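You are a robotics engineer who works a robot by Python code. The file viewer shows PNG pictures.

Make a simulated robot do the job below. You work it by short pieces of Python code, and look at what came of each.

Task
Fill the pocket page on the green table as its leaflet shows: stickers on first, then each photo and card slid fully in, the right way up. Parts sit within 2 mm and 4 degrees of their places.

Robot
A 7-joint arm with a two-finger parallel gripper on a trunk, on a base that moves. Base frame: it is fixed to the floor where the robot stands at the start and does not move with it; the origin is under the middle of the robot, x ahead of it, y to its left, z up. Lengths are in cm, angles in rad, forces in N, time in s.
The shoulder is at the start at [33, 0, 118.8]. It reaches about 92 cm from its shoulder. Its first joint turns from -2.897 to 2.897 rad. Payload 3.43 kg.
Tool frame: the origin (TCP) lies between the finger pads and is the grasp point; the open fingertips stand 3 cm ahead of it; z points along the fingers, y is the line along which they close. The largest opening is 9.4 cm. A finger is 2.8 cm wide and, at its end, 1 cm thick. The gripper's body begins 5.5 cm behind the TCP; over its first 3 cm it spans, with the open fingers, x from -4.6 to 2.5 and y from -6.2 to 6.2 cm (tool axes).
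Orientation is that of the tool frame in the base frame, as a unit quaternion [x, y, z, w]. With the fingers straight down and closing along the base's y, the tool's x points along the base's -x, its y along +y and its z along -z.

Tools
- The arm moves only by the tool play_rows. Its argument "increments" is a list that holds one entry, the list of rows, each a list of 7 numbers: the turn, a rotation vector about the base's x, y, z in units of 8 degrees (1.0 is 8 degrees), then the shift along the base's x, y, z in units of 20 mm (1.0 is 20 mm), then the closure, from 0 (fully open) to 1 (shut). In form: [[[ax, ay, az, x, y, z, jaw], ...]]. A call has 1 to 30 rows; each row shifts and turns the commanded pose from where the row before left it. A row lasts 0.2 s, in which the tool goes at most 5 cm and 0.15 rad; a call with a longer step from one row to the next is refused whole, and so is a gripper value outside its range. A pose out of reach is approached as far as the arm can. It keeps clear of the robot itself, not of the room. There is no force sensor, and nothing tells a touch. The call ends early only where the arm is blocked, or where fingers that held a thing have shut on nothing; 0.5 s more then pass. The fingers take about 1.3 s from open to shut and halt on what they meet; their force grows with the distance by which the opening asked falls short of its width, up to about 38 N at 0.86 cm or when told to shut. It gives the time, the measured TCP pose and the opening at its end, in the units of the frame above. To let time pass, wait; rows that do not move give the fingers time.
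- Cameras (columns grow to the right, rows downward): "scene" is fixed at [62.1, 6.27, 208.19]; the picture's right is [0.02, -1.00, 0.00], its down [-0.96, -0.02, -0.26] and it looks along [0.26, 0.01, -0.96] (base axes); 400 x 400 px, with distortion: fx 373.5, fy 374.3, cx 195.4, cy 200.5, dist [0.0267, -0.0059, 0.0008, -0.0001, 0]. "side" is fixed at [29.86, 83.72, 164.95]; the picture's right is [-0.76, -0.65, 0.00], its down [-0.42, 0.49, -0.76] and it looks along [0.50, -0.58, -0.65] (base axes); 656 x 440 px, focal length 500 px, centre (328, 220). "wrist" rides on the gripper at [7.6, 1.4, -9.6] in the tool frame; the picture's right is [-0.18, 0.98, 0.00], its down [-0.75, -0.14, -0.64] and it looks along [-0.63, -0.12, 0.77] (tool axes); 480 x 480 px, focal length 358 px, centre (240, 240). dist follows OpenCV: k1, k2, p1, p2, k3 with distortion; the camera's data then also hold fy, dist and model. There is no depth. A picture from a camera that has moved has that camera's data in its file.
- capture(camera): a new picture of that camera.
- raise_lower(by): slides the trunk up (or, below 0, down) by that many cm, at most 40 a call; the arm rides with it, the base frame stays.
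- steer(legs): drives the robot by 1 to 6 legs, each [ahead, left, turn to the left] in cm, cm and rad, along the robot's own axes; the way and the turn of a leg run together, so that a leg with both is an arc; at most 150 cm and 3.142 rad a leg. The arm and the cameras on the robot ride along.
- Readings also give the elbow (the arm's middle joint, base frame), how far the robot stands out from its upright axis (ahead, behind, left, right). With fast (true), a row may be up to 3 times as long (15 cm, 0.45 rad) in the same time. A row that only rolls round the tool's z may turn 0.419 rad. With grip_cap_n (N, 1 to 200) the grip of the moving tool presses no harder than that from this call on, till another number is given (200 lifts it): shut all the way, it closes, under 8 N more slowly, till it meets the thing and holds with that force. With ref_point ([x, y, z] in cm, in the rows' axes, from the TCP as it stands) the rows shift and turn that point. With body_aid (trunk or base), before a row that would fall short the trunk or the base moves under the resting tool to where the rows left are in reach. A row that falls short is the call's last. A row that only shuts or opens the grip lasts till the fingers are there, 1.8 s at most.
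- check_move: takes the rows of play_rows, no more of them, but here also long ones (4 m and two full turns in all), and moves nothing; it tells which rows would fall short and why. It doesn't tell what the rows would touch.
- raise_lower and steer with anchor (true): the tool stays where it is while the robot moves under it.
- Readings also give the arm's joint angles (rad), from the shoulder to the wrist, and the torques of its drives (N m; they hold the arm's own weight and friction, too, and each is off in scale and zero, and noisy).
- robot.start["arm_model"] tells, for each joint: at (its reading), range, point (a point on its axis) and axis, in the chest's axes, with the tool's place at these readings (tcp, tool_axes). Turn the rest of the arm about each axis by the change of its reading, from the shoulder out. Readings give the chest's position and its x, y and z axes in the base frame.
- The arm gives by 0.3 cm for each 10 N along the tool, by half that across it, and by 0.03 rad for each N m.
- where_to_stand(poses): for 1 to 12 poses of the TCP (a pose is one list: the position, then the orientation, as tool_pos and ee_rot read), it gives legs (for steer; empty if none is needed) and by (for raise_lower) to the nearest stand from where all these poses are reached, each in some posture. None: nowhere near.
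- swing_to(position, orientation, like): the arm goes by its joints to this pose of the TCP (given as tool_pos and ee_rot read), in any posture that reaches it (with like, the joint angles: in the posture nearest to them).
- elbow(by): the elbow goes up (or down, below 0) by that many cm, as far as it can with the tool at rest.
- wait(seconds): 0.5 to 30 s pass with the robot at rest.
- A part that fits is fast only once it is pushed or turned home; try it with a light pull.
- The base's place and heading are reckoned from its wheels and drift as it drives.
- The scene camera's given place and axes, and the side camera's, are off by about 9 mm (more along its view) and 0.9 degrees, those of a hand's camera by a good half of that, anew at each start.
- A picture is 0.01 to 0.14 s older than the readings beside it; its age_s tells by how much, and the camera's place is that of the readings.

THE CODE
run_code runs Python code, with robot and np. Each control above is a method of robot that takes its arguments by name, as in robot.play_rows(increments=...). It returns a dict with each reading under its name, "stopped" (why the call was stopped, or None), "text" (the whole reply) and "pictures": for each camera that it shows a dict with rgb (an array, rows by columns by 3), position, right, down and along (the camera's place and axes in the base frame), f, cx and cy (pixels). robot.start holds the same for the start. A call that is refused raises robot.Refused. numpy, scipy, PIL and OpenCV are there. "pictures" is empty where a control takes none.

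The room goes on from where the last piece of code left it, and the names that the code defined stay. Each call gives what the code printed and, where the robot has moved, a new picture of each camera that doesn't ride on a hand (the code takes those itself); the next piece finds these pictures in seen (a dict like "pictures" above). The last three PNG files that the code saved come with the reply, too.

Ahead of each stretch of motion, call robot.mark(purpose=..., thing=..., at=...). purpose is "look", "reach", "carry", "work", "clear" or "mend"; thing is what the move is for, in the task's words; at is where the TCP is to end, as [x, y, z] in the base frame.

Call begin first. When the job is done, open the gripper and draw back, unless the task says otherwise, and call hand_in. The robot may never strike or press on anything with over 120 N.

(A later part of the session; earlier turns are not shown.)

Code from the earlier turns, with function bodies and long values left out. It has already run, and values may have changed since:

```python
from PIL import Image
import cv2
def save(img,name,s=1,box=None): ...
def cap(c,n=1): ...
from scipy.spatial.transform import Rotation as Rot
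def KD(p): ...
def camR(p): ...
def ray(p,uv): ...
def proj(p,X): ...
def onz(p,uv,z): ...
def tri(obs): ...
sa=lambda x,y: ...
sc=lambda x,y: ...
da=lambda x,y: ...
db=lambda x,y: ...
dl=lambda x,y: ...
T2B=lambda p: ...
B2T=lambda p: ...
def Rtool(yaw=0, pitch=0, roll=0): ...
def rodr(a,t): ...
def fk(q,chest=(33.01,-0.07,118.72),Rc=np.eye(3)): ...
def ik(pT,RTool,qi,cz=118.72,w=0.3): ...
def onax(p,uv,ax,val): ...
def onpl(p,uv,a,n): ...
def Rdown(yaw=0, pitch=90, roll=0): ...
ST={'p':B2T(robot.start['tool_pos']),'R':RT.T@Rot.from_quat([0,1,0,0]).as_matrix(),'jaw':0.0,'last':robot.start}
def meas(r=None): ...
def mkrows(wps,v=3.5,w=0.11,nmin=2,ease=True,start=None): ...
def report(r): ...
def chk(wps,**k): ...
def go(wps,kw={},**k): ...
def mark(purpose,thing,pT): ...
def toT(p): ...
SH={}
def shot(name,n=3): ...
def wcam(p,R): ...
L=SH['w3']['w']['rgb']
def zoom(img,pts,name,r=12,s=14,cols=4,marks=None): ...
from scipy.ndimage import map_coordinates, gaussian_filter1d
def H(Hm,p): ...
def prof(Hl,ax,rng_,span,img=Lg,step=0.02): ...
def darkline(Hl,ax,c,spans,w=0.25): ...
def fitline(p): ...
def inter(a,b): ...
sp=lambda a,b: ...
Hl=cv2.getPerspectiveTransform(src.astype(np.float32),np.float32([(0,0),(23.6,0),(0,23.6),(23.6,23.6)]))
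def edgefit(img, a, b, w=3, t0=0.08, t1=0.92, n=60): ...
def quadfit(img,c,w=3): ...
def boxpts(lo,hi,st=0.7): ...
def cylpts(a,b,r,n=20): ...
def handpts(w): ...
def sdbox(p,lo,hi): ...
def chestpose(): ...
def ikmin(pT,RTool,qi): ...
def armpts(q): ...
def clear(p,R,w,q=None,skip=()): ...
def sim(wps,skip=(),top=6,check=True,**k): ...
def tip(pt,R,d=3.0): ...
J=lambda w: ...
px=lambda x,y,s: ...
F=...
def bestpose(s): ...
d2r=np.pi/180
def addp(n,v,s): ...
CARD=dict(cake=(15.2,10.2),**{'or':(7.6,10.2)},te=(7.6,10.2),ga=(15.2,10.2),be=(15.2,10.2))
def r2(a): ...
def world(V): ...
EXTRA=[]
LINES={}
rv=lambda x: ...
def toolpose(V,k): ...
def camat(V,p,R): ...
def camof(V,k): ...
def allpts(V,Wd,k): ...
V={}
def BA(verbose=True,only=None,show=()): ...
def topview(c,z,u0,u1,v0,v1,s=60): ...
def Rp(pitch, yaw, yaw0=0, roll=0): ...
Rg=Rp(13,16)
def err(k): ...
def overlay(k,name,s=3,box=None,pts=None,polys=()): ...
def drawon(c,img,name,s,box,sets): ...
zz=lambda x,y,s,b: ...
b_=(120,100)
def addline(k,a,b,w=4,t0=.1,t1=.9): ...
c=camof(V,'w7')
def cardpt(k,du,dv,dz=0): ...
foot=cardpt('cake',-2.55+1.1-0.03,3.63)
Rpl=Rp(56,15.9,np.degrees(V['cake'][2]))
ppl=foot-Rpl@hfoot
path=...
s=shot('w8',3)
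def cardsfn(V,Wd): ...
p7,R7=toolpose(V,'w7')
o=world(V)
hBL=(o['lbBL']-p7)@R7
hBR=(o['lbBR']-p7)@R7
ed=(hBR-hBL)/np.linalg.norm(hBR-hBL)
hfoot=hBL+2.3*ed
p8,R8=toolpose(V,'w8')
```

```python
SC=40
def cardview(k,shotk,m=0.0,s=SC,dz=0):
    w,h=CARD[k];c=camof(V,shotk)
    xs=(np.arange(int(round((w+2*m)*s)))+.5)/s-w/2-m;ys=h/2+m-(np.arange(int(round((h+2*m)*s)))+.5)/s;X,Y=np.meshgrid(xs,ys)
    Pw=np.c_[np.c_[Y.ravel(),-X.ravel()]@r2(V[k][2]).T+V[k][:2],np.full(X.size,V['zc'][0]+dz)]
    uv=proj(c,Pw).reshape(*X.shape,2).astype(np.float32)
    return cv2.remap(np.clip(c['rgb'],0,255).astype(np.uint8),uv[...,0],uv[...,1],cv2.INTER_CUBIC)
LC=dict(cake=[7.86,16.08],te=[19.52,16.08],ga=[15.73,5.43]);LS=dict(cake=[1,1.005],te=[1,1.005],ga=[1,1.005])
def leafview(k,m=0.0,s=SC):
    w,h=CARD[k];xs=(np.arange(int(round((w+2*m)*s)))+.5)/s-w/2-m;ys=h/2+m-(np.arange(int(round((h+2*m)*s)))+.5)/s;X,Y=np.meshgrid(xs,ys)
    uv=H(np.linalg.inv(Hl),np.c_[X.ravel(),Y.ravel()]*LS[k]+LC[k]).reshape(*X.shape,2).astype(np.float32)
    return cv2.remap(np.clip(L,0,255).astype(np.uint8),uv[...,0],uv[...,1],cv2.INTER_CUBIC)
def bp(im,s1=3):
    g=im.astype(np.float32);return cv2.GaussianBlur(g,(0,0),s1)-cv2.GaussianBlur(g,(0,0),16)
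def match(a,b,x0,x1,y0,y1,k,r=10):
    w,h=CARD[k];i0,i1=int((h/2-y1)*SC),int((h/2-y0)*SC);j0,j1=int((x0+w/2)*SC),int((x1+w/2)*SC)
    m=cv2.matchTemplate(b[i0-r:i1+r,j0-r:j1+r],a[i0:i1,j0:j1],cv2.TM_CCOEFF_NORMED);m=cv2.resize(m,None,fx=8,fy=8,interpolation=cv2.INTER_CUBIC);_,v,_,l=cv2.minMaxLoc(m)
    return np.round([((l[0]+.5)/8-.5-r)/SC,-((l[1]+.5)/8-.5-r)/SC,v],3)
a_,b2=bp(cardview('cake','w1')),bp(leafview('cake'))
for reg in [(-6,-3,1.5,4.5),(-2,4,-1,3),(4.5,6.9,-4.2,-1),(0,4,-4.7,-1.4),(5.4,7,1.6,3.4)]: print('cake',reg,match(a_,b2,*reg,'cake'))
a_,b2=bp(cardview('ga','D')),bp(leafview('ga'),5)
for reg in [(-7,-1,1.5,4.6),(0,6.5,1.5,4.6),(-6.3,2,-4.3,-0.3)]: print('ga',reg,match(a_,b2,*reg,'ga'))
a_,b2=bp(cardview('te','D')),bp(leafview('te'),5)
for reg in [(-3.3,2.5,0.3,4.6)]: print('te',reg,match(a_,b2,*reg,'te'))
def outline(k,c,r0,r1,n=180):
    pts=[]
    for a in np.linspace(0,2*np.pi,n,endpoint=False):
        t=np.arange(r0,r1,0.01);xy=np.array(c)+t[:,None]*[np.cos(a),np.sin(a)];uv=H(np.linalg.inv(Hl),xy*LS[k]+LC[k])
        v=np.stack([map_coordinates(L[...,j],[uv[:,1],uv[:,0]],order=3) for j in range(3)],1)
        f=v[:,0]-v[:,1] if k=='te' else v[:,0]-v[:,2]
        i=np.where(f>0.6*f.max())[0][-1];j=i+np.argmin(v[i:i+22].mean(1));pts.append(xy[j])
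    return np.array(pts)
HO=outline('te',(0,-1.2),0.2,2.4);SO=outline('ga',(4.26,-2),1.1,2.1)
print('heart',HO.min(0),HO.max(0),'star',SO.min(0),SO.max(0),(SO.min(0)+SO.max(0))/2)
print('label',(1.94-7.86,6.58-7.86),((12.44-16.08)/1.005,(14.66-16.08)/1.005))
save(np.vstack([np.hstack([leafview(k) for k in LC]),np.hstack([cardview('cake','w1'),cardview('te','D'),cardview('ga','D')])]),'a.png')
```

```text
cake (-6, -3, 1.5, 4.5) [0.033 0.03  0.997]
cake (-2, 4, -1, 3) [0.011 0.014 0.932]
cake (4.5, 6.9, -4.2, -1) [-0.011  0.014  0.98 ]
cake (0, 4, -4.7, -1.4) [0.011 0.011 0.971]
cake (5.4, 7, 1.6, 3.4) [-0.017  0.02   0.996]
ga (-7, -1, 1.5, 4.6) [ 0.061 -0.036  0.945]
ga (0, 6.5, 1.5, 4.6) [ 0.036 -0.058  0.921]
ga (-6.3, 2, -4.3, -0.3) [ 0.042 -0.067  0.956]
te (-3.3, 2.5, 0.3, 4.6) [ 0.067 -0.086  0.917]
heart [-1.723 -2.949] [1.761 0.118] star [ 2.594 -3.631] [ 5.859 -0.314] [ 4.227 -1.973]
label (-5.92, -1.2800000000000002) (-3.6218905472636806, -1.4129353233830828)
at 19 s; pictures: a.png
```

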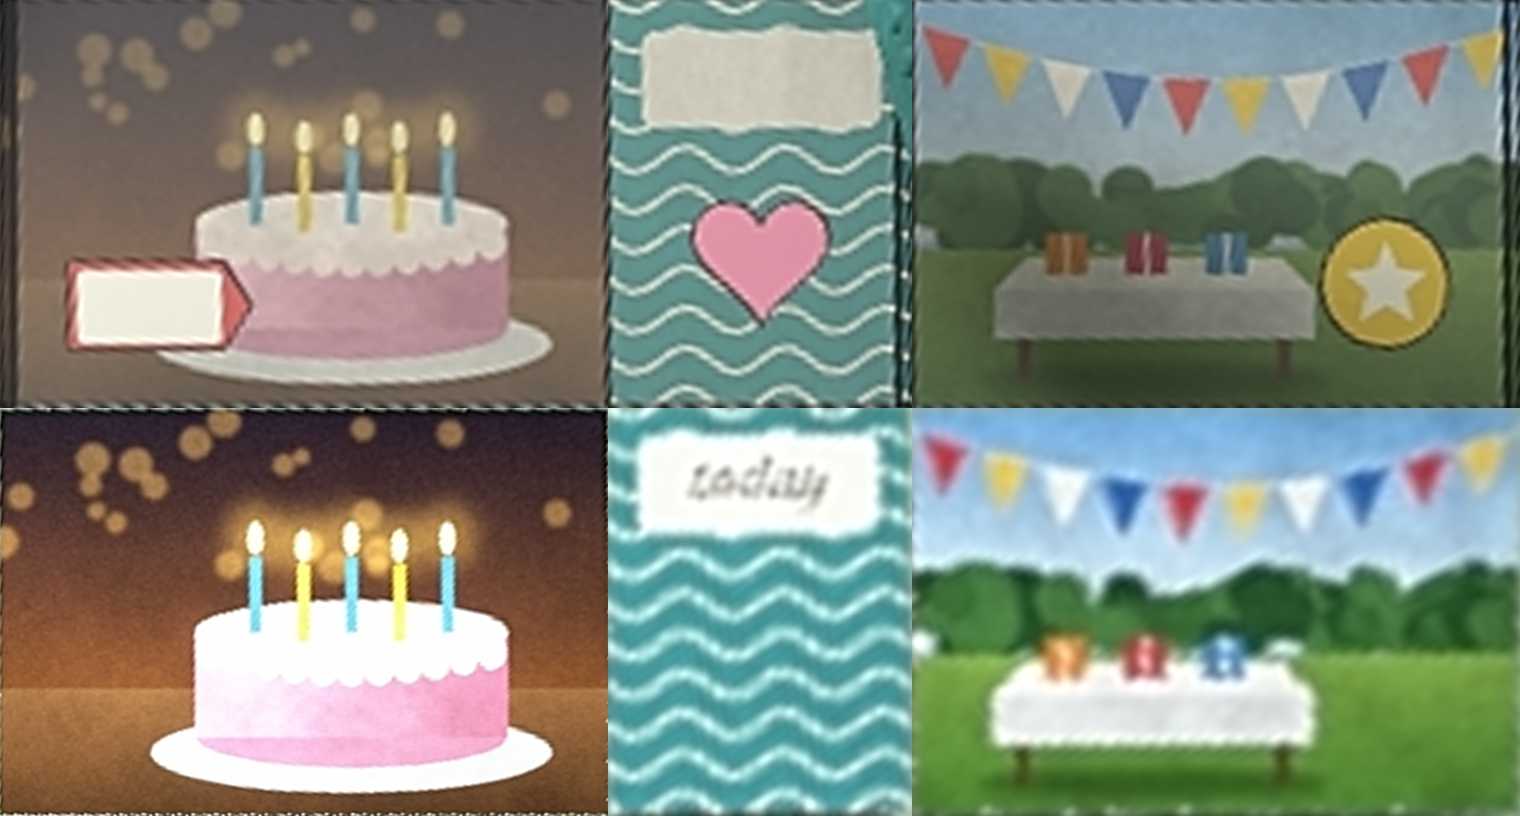

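```python
import io,contextlib
def reg(k,lines,w0=7,pts=None):
    addp('e_'+k,np.zeros(6),[.07]*3+[.12*d2r]*3);V['e_'+k]=np.zeros(6)
    if pts:
        F[k]=pts
        with contextlib.redirect_stdout(io.StringIO()): BA(False,only=(['e_'+k],[k]))
    for w in (w0,2.5):
        with contextlib.redirect_stdout(io.StringIO()):
            for l in lines: addline(k,l[0],l[1],w,*l[2:])
        BA(False,only=(['e_'+k],[k]),show=['e_'+k] if w==2.5 else [])
    return toolpose(V,k)
CKL=[('cakeBL','cakeBR'),('cakeFL','cakeBL'),('cakeFL','cakeFR',.03,.45)]
dh=np.array([.05,0,.025]);hBL+=dh;hBR+=dh;hfoot+=dh
def aim(k,hpt,target,Rdes):
    # command that brings the in-hand point to the target, allowing for the last measured error
    p,R=toolpose(V,k);pc,Rc=SH[k]['cmd']
    return target-Rdes@hpt-(p-pc),(Rc@R.T)@Rdes
foot=cardpt('cake',-2.54+1.1-0.02,3.625,0.03)
pc,Rc=aim('w8',hfoot,foot+[0,0,0.06],Rpl)
r=go([(pc,Rc)],v=0.4)
s=shot('w9',3);p,R=reg('w9',CKL)
print(p+R@hBL,p+R@hBR,p+R@hfoot-foot)
LBP=np.array([cardpt('cake',-2.54+a,3.625+b) for a,b in [(-1.1,2.3),(1.1,2.3),(1.1,-1.6),(0,-2.3),(-1.1,-1.6)]])
overlay('w9','a.png',9,(150,100,300,230),pts={},polys=[LBP])
```

```text
t 20.4 stopped None meas [ 77.2   -32.498  87.44 ] err [ 0.197 -0.025 -0.111] rot err deg [ 0.222  0.037 -0.153] w 0.01
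   q [1.412, 1.066, -1.658, 2.073, 1.159, -1.094, 1.854] tau [0.4, 14.15, 8.37, 2.95, -0.96, 0.71, -0.15] chest [32.9, -0.06, 118.66] base [0.0, 0.2, 0.002]
rms 0.1479633365625078 {}
rms 0.137682836008367 {}
e_w9 [-0.095  0.019 -0.007  0.     0.    -0.   ] +- [0.018 0.015 0.038 0.002 0.002 0.002]
[ 79.72  -29.586  83.632] [ 79.743 -33.47   83.615] [ 0.124 -0.094  0.14 ]
at 20 s; pictures: scene, side, a.png
```

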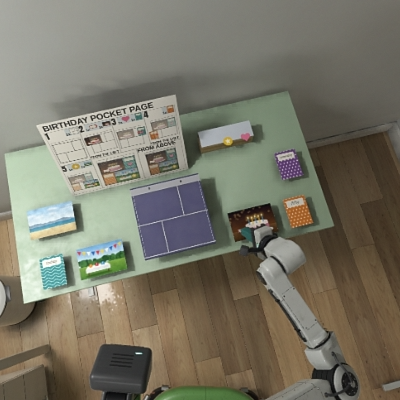

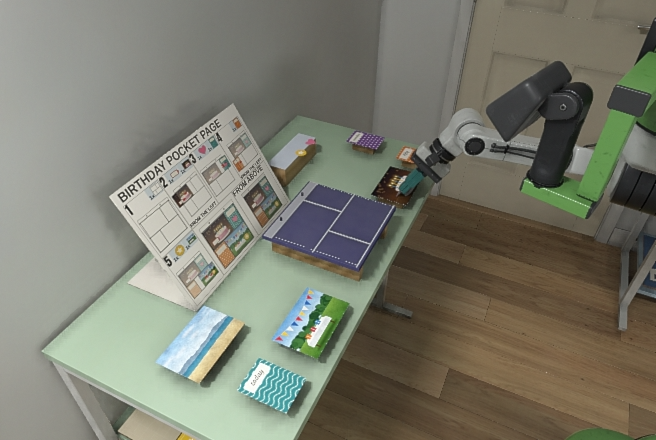

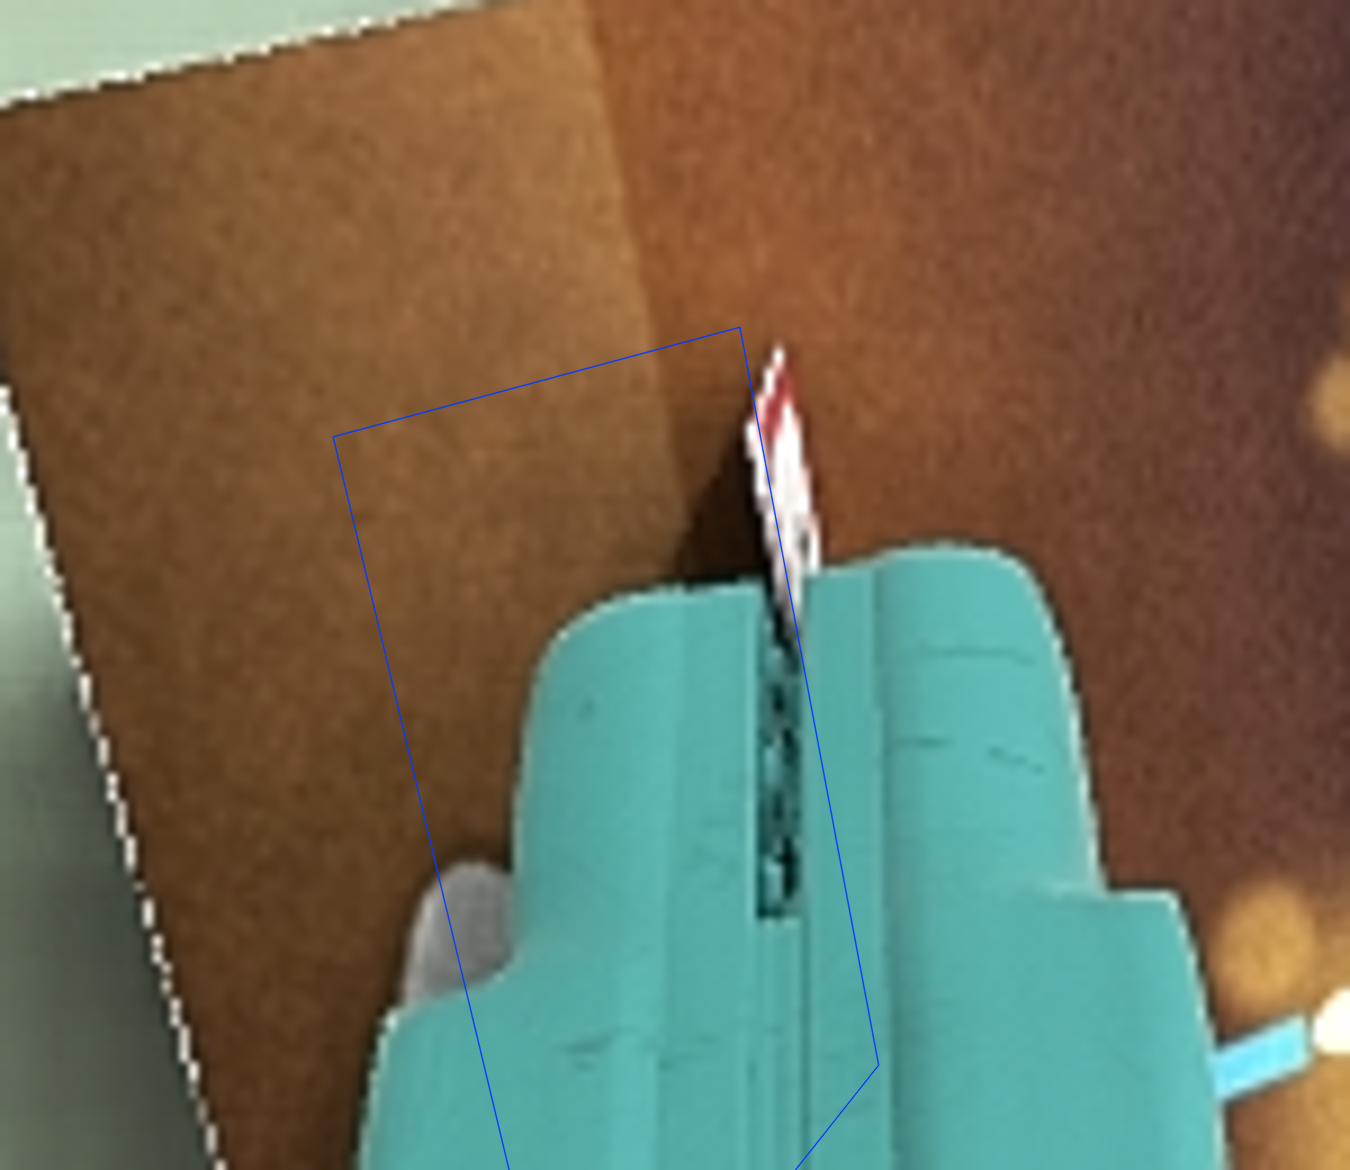

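```python
e=p+R@hfoot-foot
r=go([(ST['p']-e*[0.85,0.85,1.0],ST['R'])],v=0.4)
s=shot('w10',3);p,R=reg('w10',CKL)
print(p+R@hBL,p+R@hBR,p+R@hfoot-foot)
overlay('w10','a.png',9,(150,100,300,230),pts={},polys=[LBP])
```

```text
t 20.9 stopped None meas [ 77.083 -32.394  87.42 ] err [ 0.186 -0.001  0.009] rot err deg [ 0.222  0.037 -0.153] w 0.01
   q [1.415, 1.065, -1.66, 2.075, 1.155, -1.093, 1.852] tau [0.45, 13.86, 7.89, 2.3, -0.95, 0.56, -0.09] chest [32.89, -0.05, 118.67] base [0.0, 0.2, 0.002]
rms 0.16633836352825862 {}
rms 0.1244988324277804 {}
e_w10 [-0.047 -0.023 -0.065  0.     0.001 -0.   ] +- [0.018 0.015 0.038 0.002 0.002 0.002]
[ 79.615 -29.572  83.6  ] [ 79.635 -33.456  83.581] [ 0.017 -0.08   0.106]
at 21 s; pictures: scene, side, a.png
```

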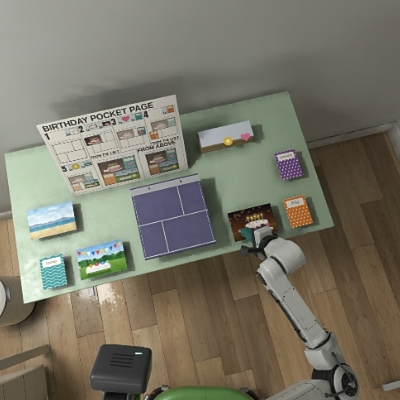

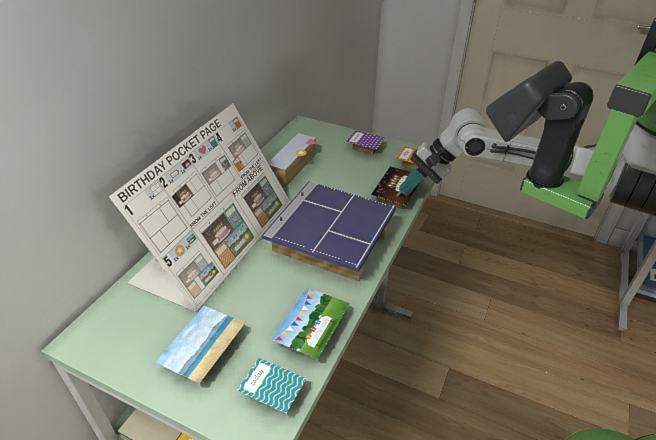

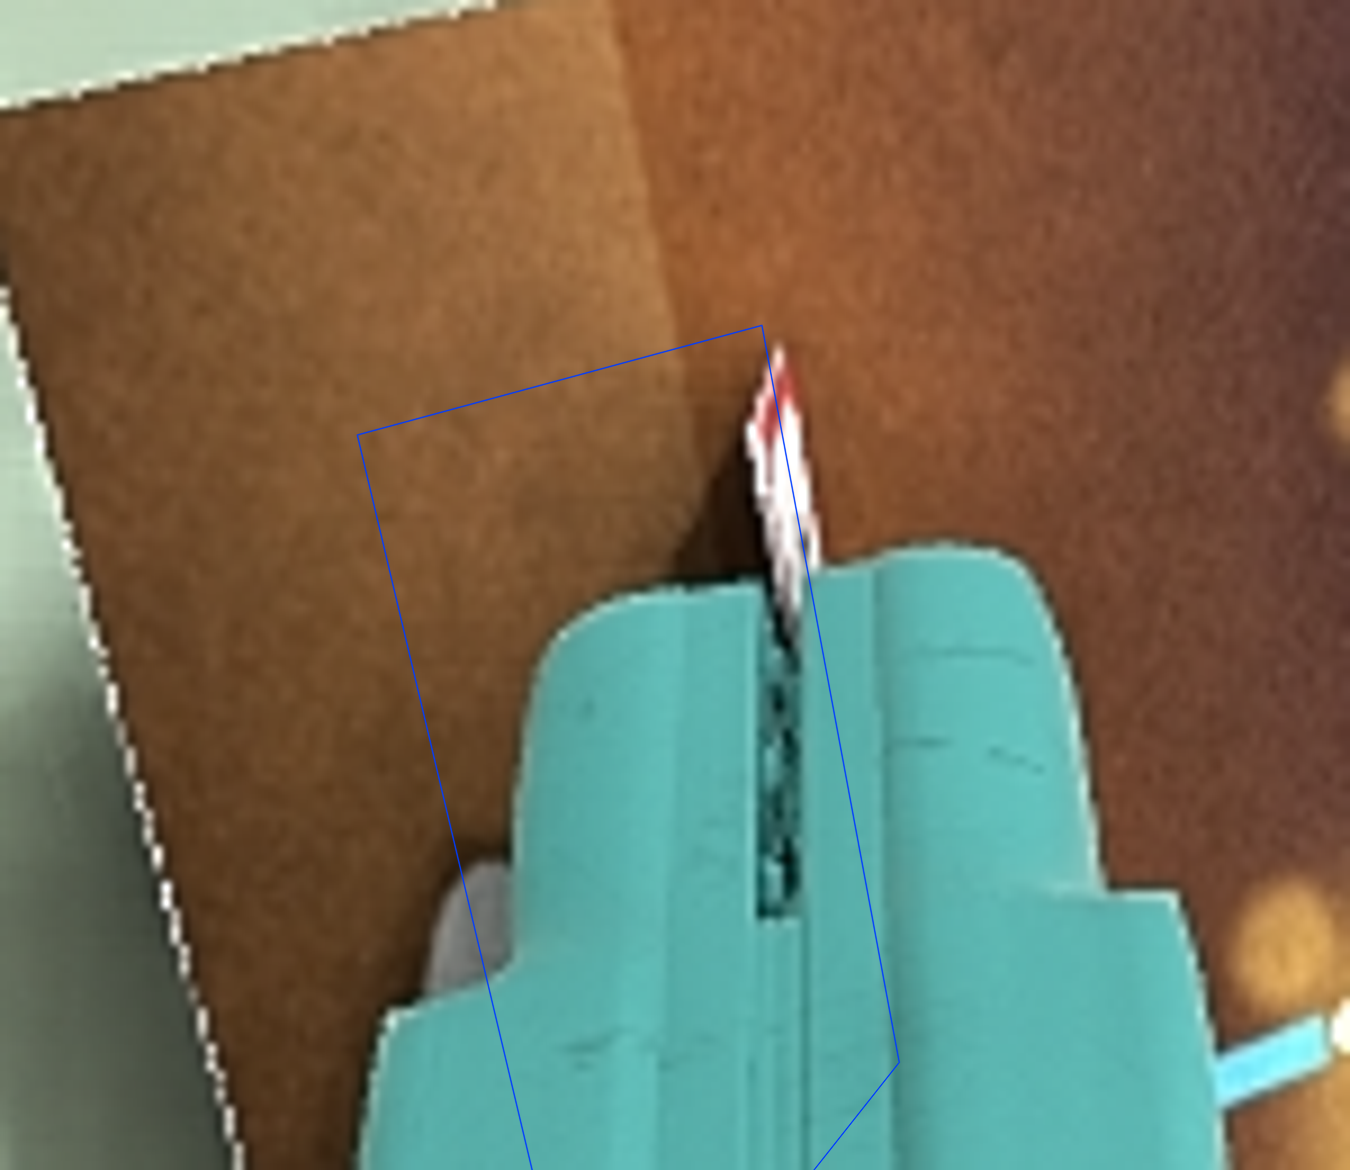

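```python
def jac(r,hp=(0,0,3)):
    q=np.array(r['joint angles']);f=lambda q:(lambda a:B2T(a[0]+a[1]@np.array(hp,float)))(fk(q))
    return np.array([(f(q+1e-4*np.eye(7)[i])-f(q))/1e-4/100 for i in range(7)])
print(jac(SH['w10']['r'],hfoot).T)
def dforce(a,b,hp=(0,0,3)):
    ra=SH[a]['r'] if isinstance(a,str) else a;rb=SH[b]['r'] if isinstance(b,str) else b
    w=1/np.array([.5,.5,.4,.4,.1,.1,.05]);dt=np.array(rb['joint torques'])-ra['joint torques']
    return -np.linalg.lstsq(jac(rb,hp)*w[:,None],dt*w,rcond=None)[0]
print(dforce('w8','w9'),dforce('w8','w10'),dforce('w6','w7'))
ims=[np.array(Image.fromarray(np.clip(SH[k]['w']['rgb']*1.5,0,255).astype(np.uint8)).crop((215,130,245,172)).resize((450,630),Image.BICUBIC)) for k in ['w8','w9','w10']]
save(np.hstack(ims),'a.png')
```

```text
[[-0.232 -0.038  0.193  0.002 -0.075  0.191 -0.006]
 [-0.478 -0.349 -0.265  0.421  0.215  0.067  0.   ]
 [ 0.     0.179  0.438  0.236 -0.055  0.149 -0.004]]
[-0.047  0.153 -0.003] [-0.658  0.432  1.752] [2.155 0.095 2.   ]
at 21 s; pictures: a.png
```

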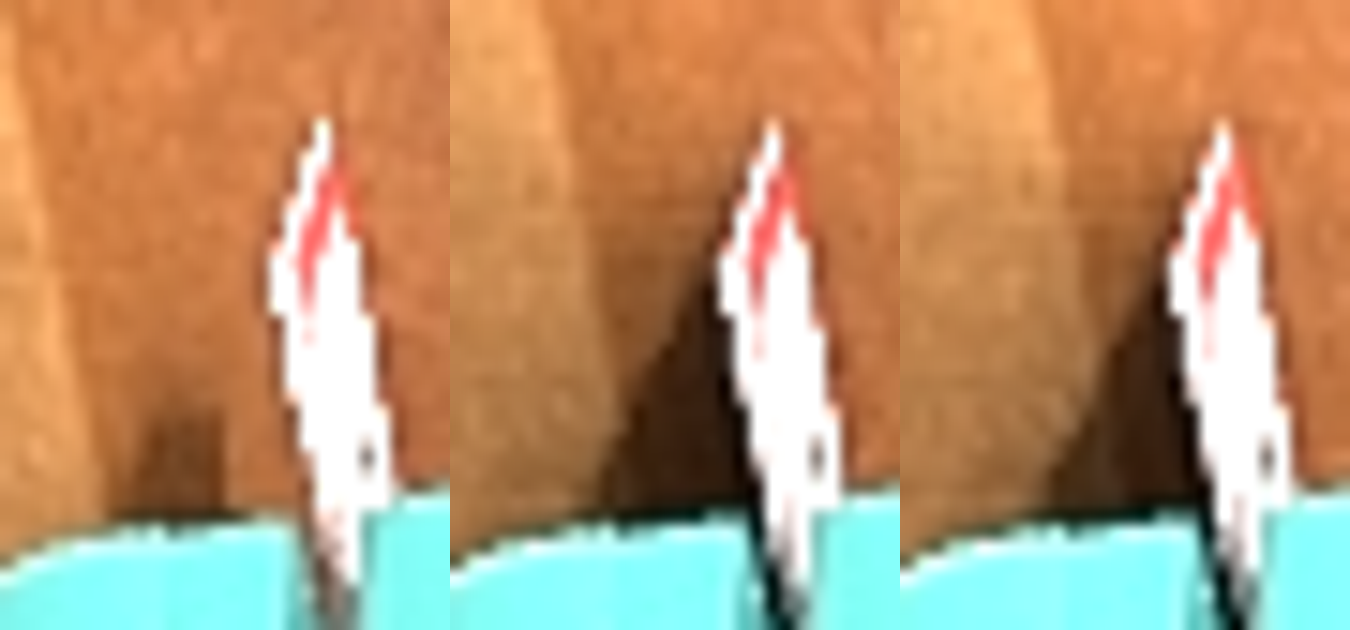

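```python
r=go([(ST['p']+[-0.05,0.10,0.0],ST['R'])],v=0.4)
s=shot('w11',3);p,R=reg('w11',CKL)
print(p+R@hBL,p+R@hBR,p+R@hfoot-foot,dforce('w8','w11'))
print('corner on card',onz(camof(V,'w11'),(236.1,137.6),V['zc'][0]+.02)-LBP[1])
overlay('w11','a.png',9,(150,100,300,230),pts={},polys=[LBP])
print([float(np.abs(SH[k]['d']['rgb'][160:205,368:392]-SH['w8']['d']['rgb'][160:205,368:392]).max()) for k in ['w9','w10','w11']])
print({k:round(float(v),2) for k,v in clear(p,R,0.6).items() if v<1.5})
```

```text
t 21.4 stopped None meas [ 77.109 -32.338  87.38 ] err [ 0.261 -0.046 -0.031] rot err deg [ 0.201  0.136 -0.312] w 0.01
   q [1.417, 1.063, -1.662, 2.08, 1.152, -1.094, 1.855] tau [0.1, 13.56, 7.44, 2.64, -0.83, 0.62, -0.08] chest [32.9, -0.06, 118.66] base [0.0, 0.2, 0.002]
rms 0.07811605014148865 {}
rms 0.10604670853298079 {}
e_w11 [-0.075 -0.053 -0.024 -0.     0.    -0.   ] +- [0.019 0.015 0.038 0.002 0.002 0.002]
[ 79.574 -29.528  83.587] [ 79.591 -33.412  83.572] [-0.025 -0.037  0.096] [-1.031 -0.309  2.157]
corner on card [ 0.02  -0.054  0.02 ]
[3.3333333333333286, 52.666666666666664, 58.333333333333336]
{('fup', 'cake'): 1.43, ('flo', 'cake'): 0.54}
at 21 s; pictures: scene, side, a.png
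```

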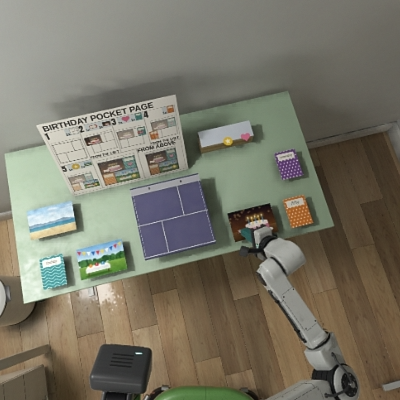

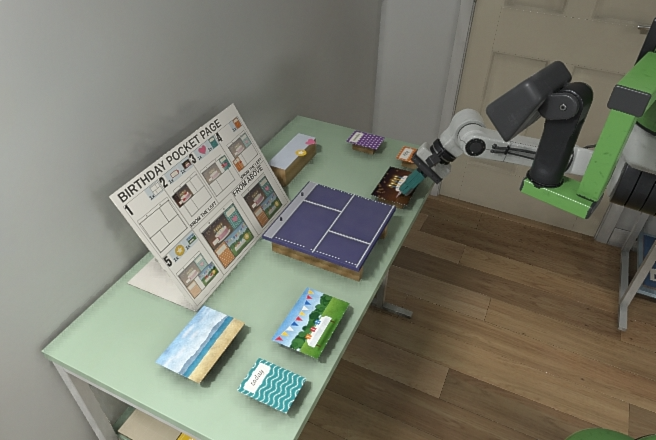

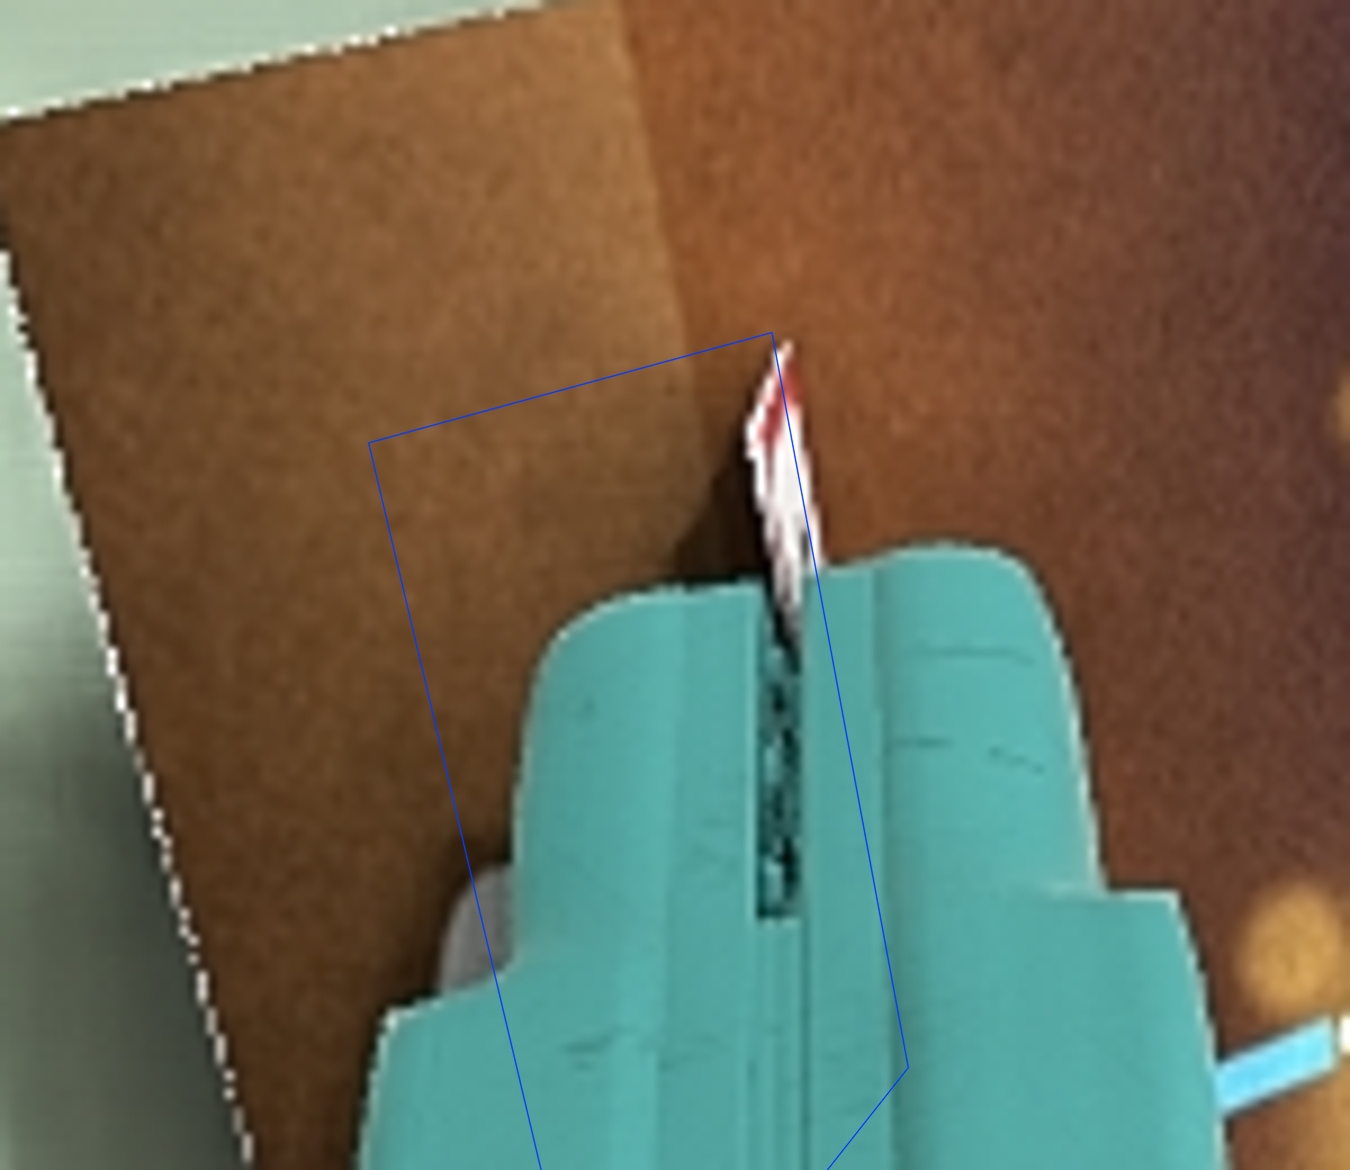

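```python
def jaw(w,**k):
    ST['jaw']=J(w);r=robot.play_rows(increments=[[[0,0,0,0,0,0,J(w)]]],**k);report(r);return r
r=jaw(0.6)
s=shot('w12',3);p,R=reg('w12',CKL)
print(p+R@hfoot-foot,dforce('w8','w12'))
overlay('w12','a.png',9,(150,100,300,230),pts={},polys=[LBP])
save(s['d'],'b.png',14,(365,160,435,215))
print({k:round(float(v),2) for k,v in clear(p,R,0.6).items() if v<1.5})
```

```text
t 22.2 stopped None meas [ 77.119 -32.3    87.33 ] err [ 0.272 -0.007 -0.081] rot err deg [ 0.089 -0.048 -0.038] w 0.65
   q [1.417, 1.063, -1.662, 2.079, 1.154, -1.093, 1.848] tau [-0.15, 14.35, 8.35, 2.64, -0.8, 0.74, -0.12] chest [32.9, -0.05, 118.66] base [0.0, 0.2, 0.002]
rms 0.11155249115427839 {}
rms 0.1619495946552401 {}
e_w12 [-0.081 -0.105 -0.014 -0.     0.    -0.   ] +- [0.019 0.015 0.038 0.002 0.002 0.002]
[-0.035 -0.038  0.033] [-0.355 -0.301  0.394]
{('fup', 'cake'): 1.37, ('flo', 'cake'): 0.48}
at 22 s; pictures: scene, side, a.png, b.png
```

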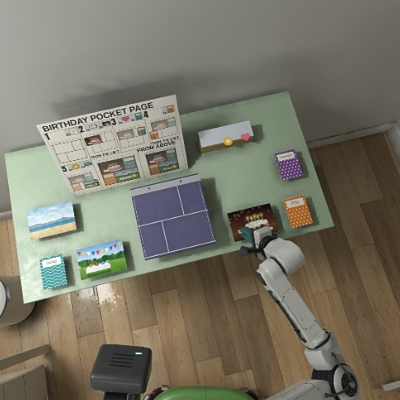

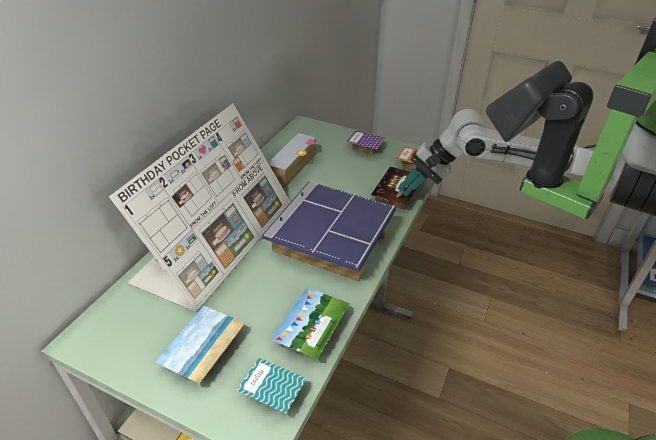

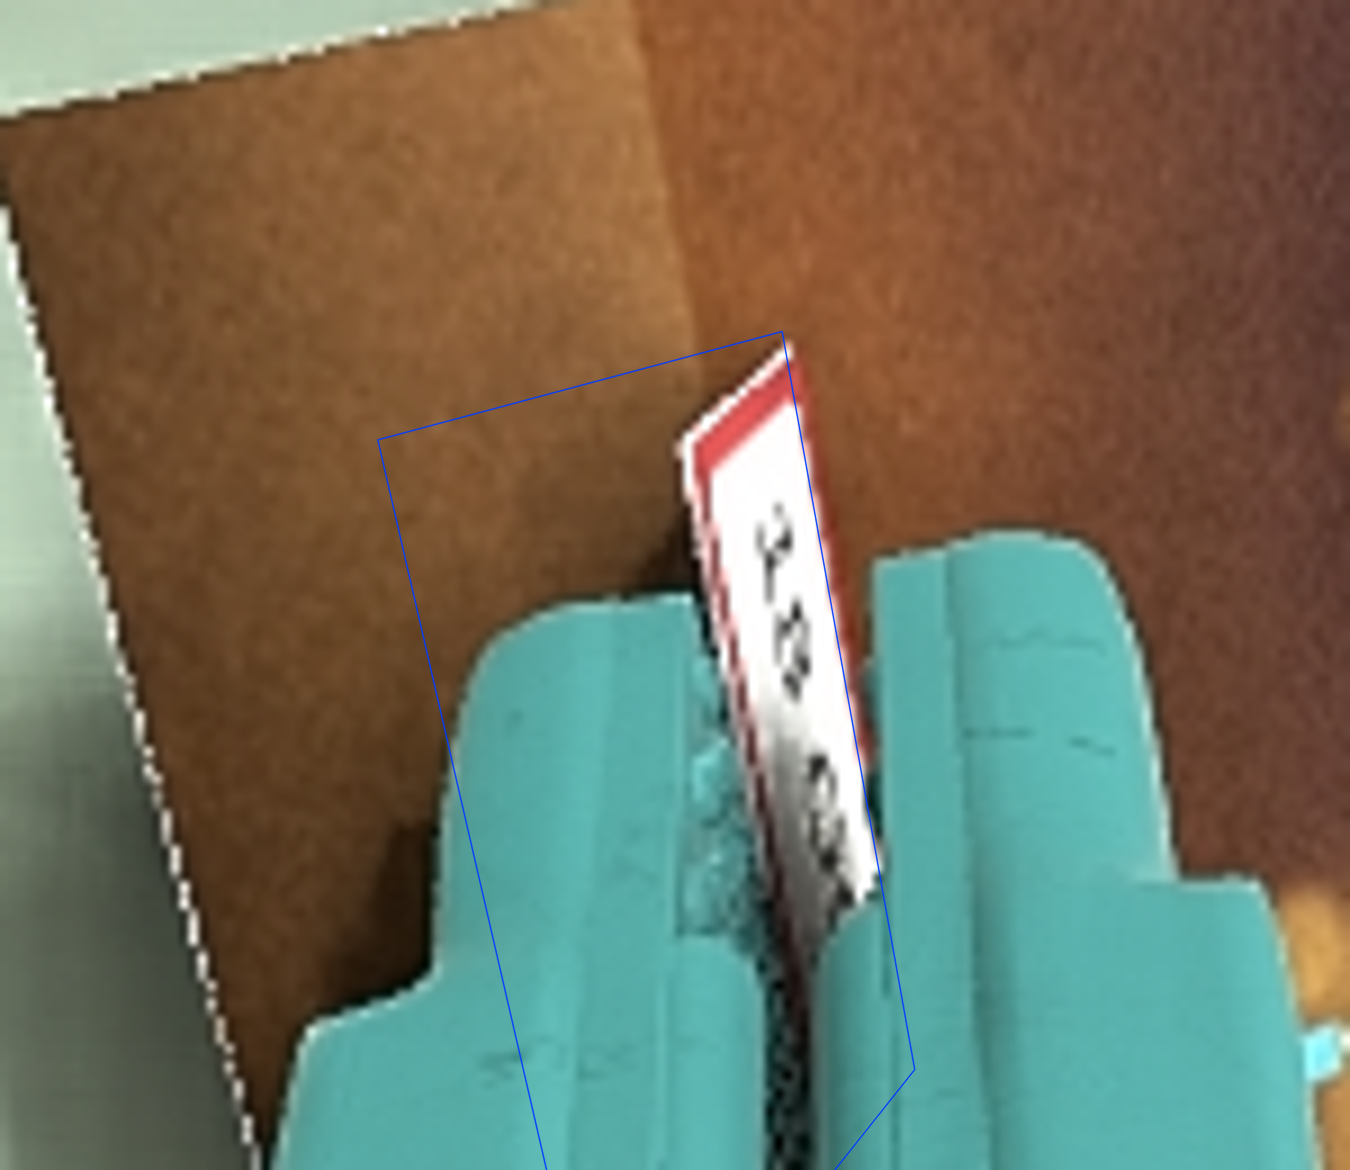

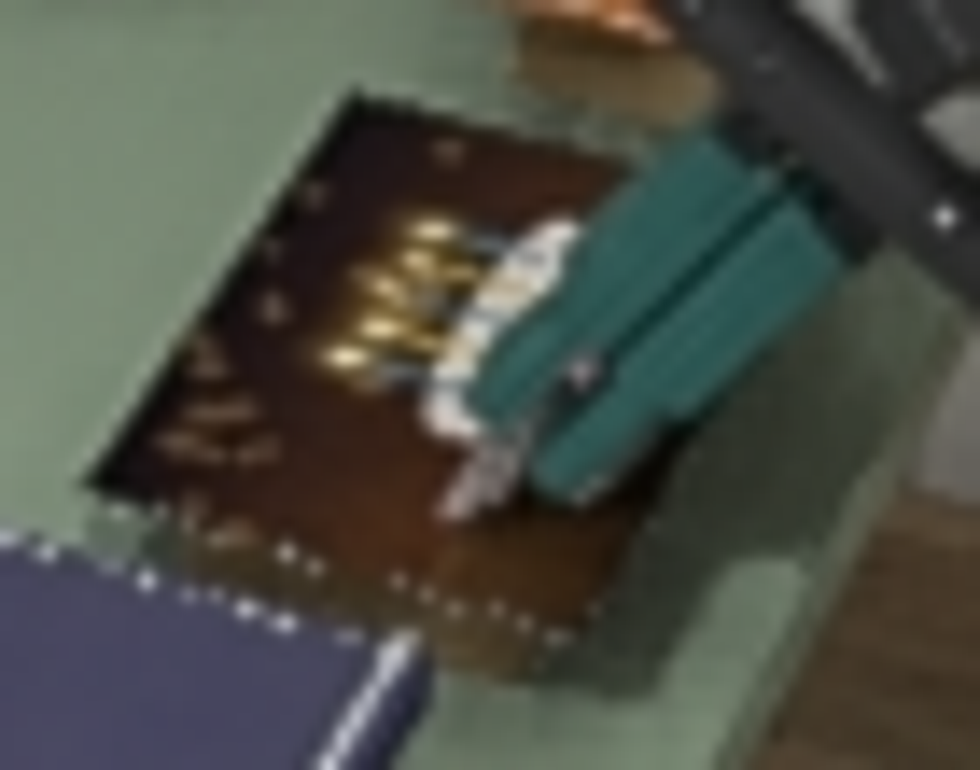

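```python
mark('carry','label sticker',ST['p']+[-1.5,0,-0.28])
r=go([(ST['p']+[-0.75,0,-0.25],ST['R'])],v=0.2,ease=False)
s=shot('w13',3);p,R=reg('w13',CKL)
print(p+R@hfoot-foot,dforce('w8','w13'))
overlay('w13','a.png',9,(150,100,300,230),pts={},polys=[LBP])
print({k:round(float(v),2) for k,v in clear(p,R,0.6).items() if v<1.5})
```

```text
t 23.4 stopped None meas [ 76.271 -32.256  87.05 ] err [ 0.173  0.037 -0.111] rot err deg [ 0.138 -0.032 -0.189] w 0.65
   q [1.443, 1.054, -1.676, 2.096, 1.148, -1.096, 1.841] tau [-0.01, 14.83, 8.35, 3.0, -0.84, 0.76, 0.01] chest [32.9, -0.06, 118.67] base [0.0, 0.2, 0.002]
rms 0.6083310179747684 {('w13', 'cakeFL-cakeFR'): [1.0, -0.2, -1.5]}
rms 0.2101337010724418 {}
e_w13 [-0.045 -0.152 -0.021 -0.001  0.    -0.   ] +- [0.021 0.015 0.039 0.002 0.002 0.002]
[-0.858 -0.052 -0.228] [ 0.228 -0.248 -0.456]
{('fup', 'cake'): 1.11, ('flo', 'cake'): 0.22}
at 24 s; pictures: scene, side, a.png
```

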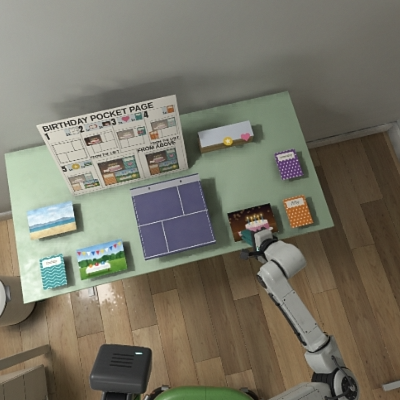

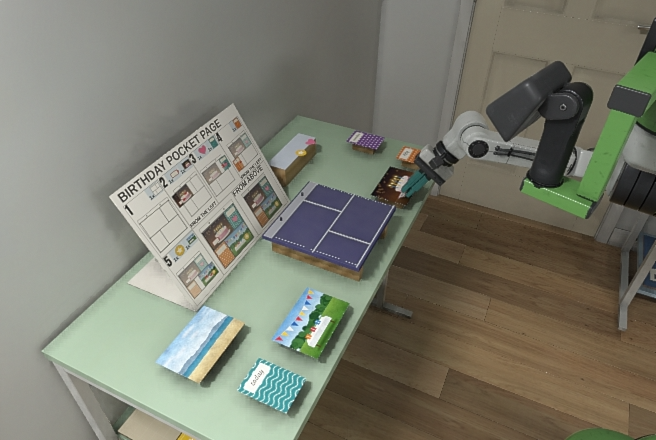

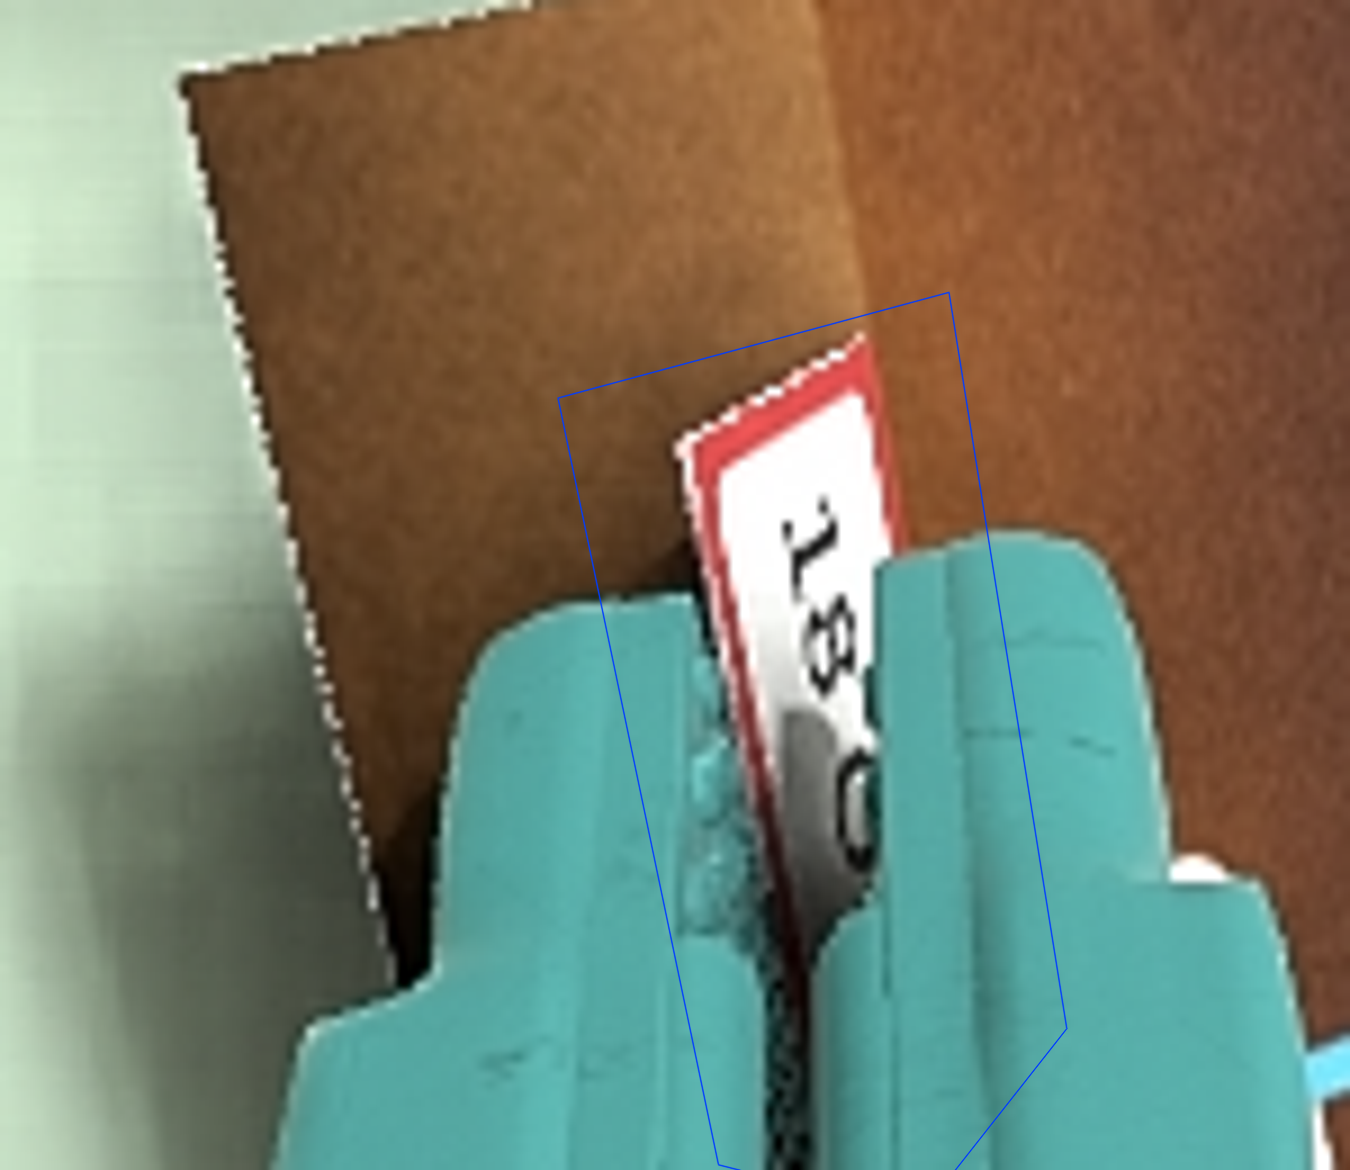

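```python
b_=(150,100)
def lean(k,far,near,Ls=2.2):
    c=camof(V,k);f=onz(c,far,V['zc'][0]+.03);o,d=ray(c,near);b=(f-o)@d;t=b-np.sqrt(max(Ls**2-((f-o)@(f-o)-b*b),0));n=o+d*t
    p,R=toolpose(V,k);print(k,'foot err',f-LBP[1],'top',n,'top-foot',n-f,'top in tool',(n-p)@R);return f,n
lean('w12',zz(793,345,9,b_),zz(690,447,9,b_));f,n=lean('w13',zz(866,338,9,b_),zz(688,447,9,b_))
c=camof(V,'w13');print(onz(c,zz(906,547,9,b_),V['zc'][0]+.03)-f)
save(c,'a.png',12,(200,130,280,240))
```

```text
w12 foot err [ 0.033 -0.074  0.03 ] top [ 78.16  -29.63   85.096] top-foot [-1.493 -0.065  1.614] top in tool [ 1.97  -0.299  3.157]
w13 foot err [-0.526 -0.106  0.03 ] top [ 77.343 -29.644  84.812] top-foot [-1.752 -0.046  1.33 ] top in tool [ 1.962 -0.31   3.177]
[ 0.028 -1.035  0.   ]
at 24 s; pictures: a.png
```

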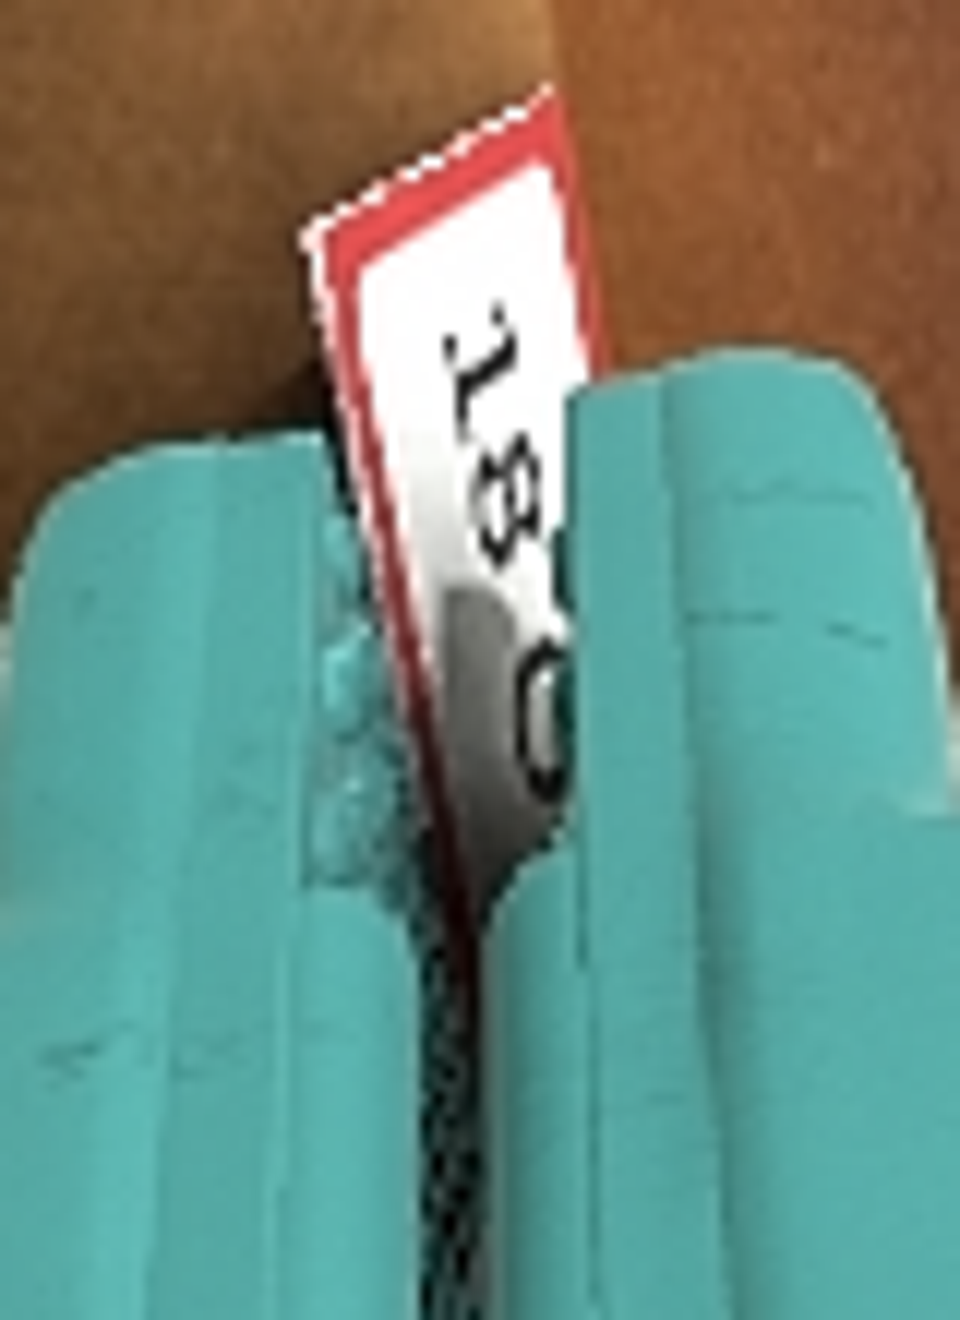

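```python
def play(poses,**kw):
    rows=[];p,R=ST['p'],ST['R']
    for pn,Rn,j in poses:
        rows.append(np.r_[T2B(Rot.from_matrix(Rn@R.T).as_rotvec())/np.radians(8),T2B(pn-p)/2,j].tolist());p,R=pn,Rn
    r=robot.play_rows(increments=[rows],**kw);ST.update(p=p,R=R,jaw=j);report(r)
    if r['stopped']:print(r['text'])
    return r
Ry=lambda a:Rot.from_euler('y',a,degrees=True).as_matrix();Rx=lambda a:Rot.from_euler('x',a,degrees=True).as_matrix();Rz=lambda a:Rot.from_euler('z',a,degrees=True).as_matrix()
top=ST['p']+ST['R']@[0,-0.3,2.6];poses=[]
for i,a in enumerate([2,5,8,11,14,17]):
    Rn=Ry(a)@ST['R'];w=0.6 if i<3 else 1.3
    poses.append((top+np.array([0,0.1,0])*min(1,(i+1)/3)-Rn@[0,-w/2,2.6],Rn,J(w)))
mark('mend','label sticker',poses[-1][0])
r=play(poses)
s=shot('w14',3);p,R=reg('w14',CKL[:2]+[('cakeFL','cakeFR',.03,.3)])
overlay('w14','a.png',9,(150,100,300,230),pts={},polys=[LBP])
print({k:round(float(v),2) for k,v in clear(p,R,1.3).items() if v<1.5})
```

```text
t 25.1 stopped None meas [ 77.315 -32.229  87.48 ] err [ 0.177 -0.037 -0.018] rot err deg [ 0.112  0.141 -0.04 ] w 1.33
   q [1.25, 1.197, -1.611, 1.962, 1.353, -1.295, 1.951] tau [-0.11, 17.09, 8.81, 1.7, -0.76, 0.42, -0.13] chest [32.91, -0.06, 118.75] base [0.0, 0.2, 0.002]
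rms 0.05075332022533496 {}
rms 0.05048603135420085 {}
e_w14 [-0.065 -0.079  0.    -0.     0.    -0.   ] +- [0.015 0.015 0.034 0.002 0.002 0.002]
{('fup', 'cake'): 1.12, ('flo', 'cake'): 0.46}
at 25 s; pictures: scene, side, a.png
```

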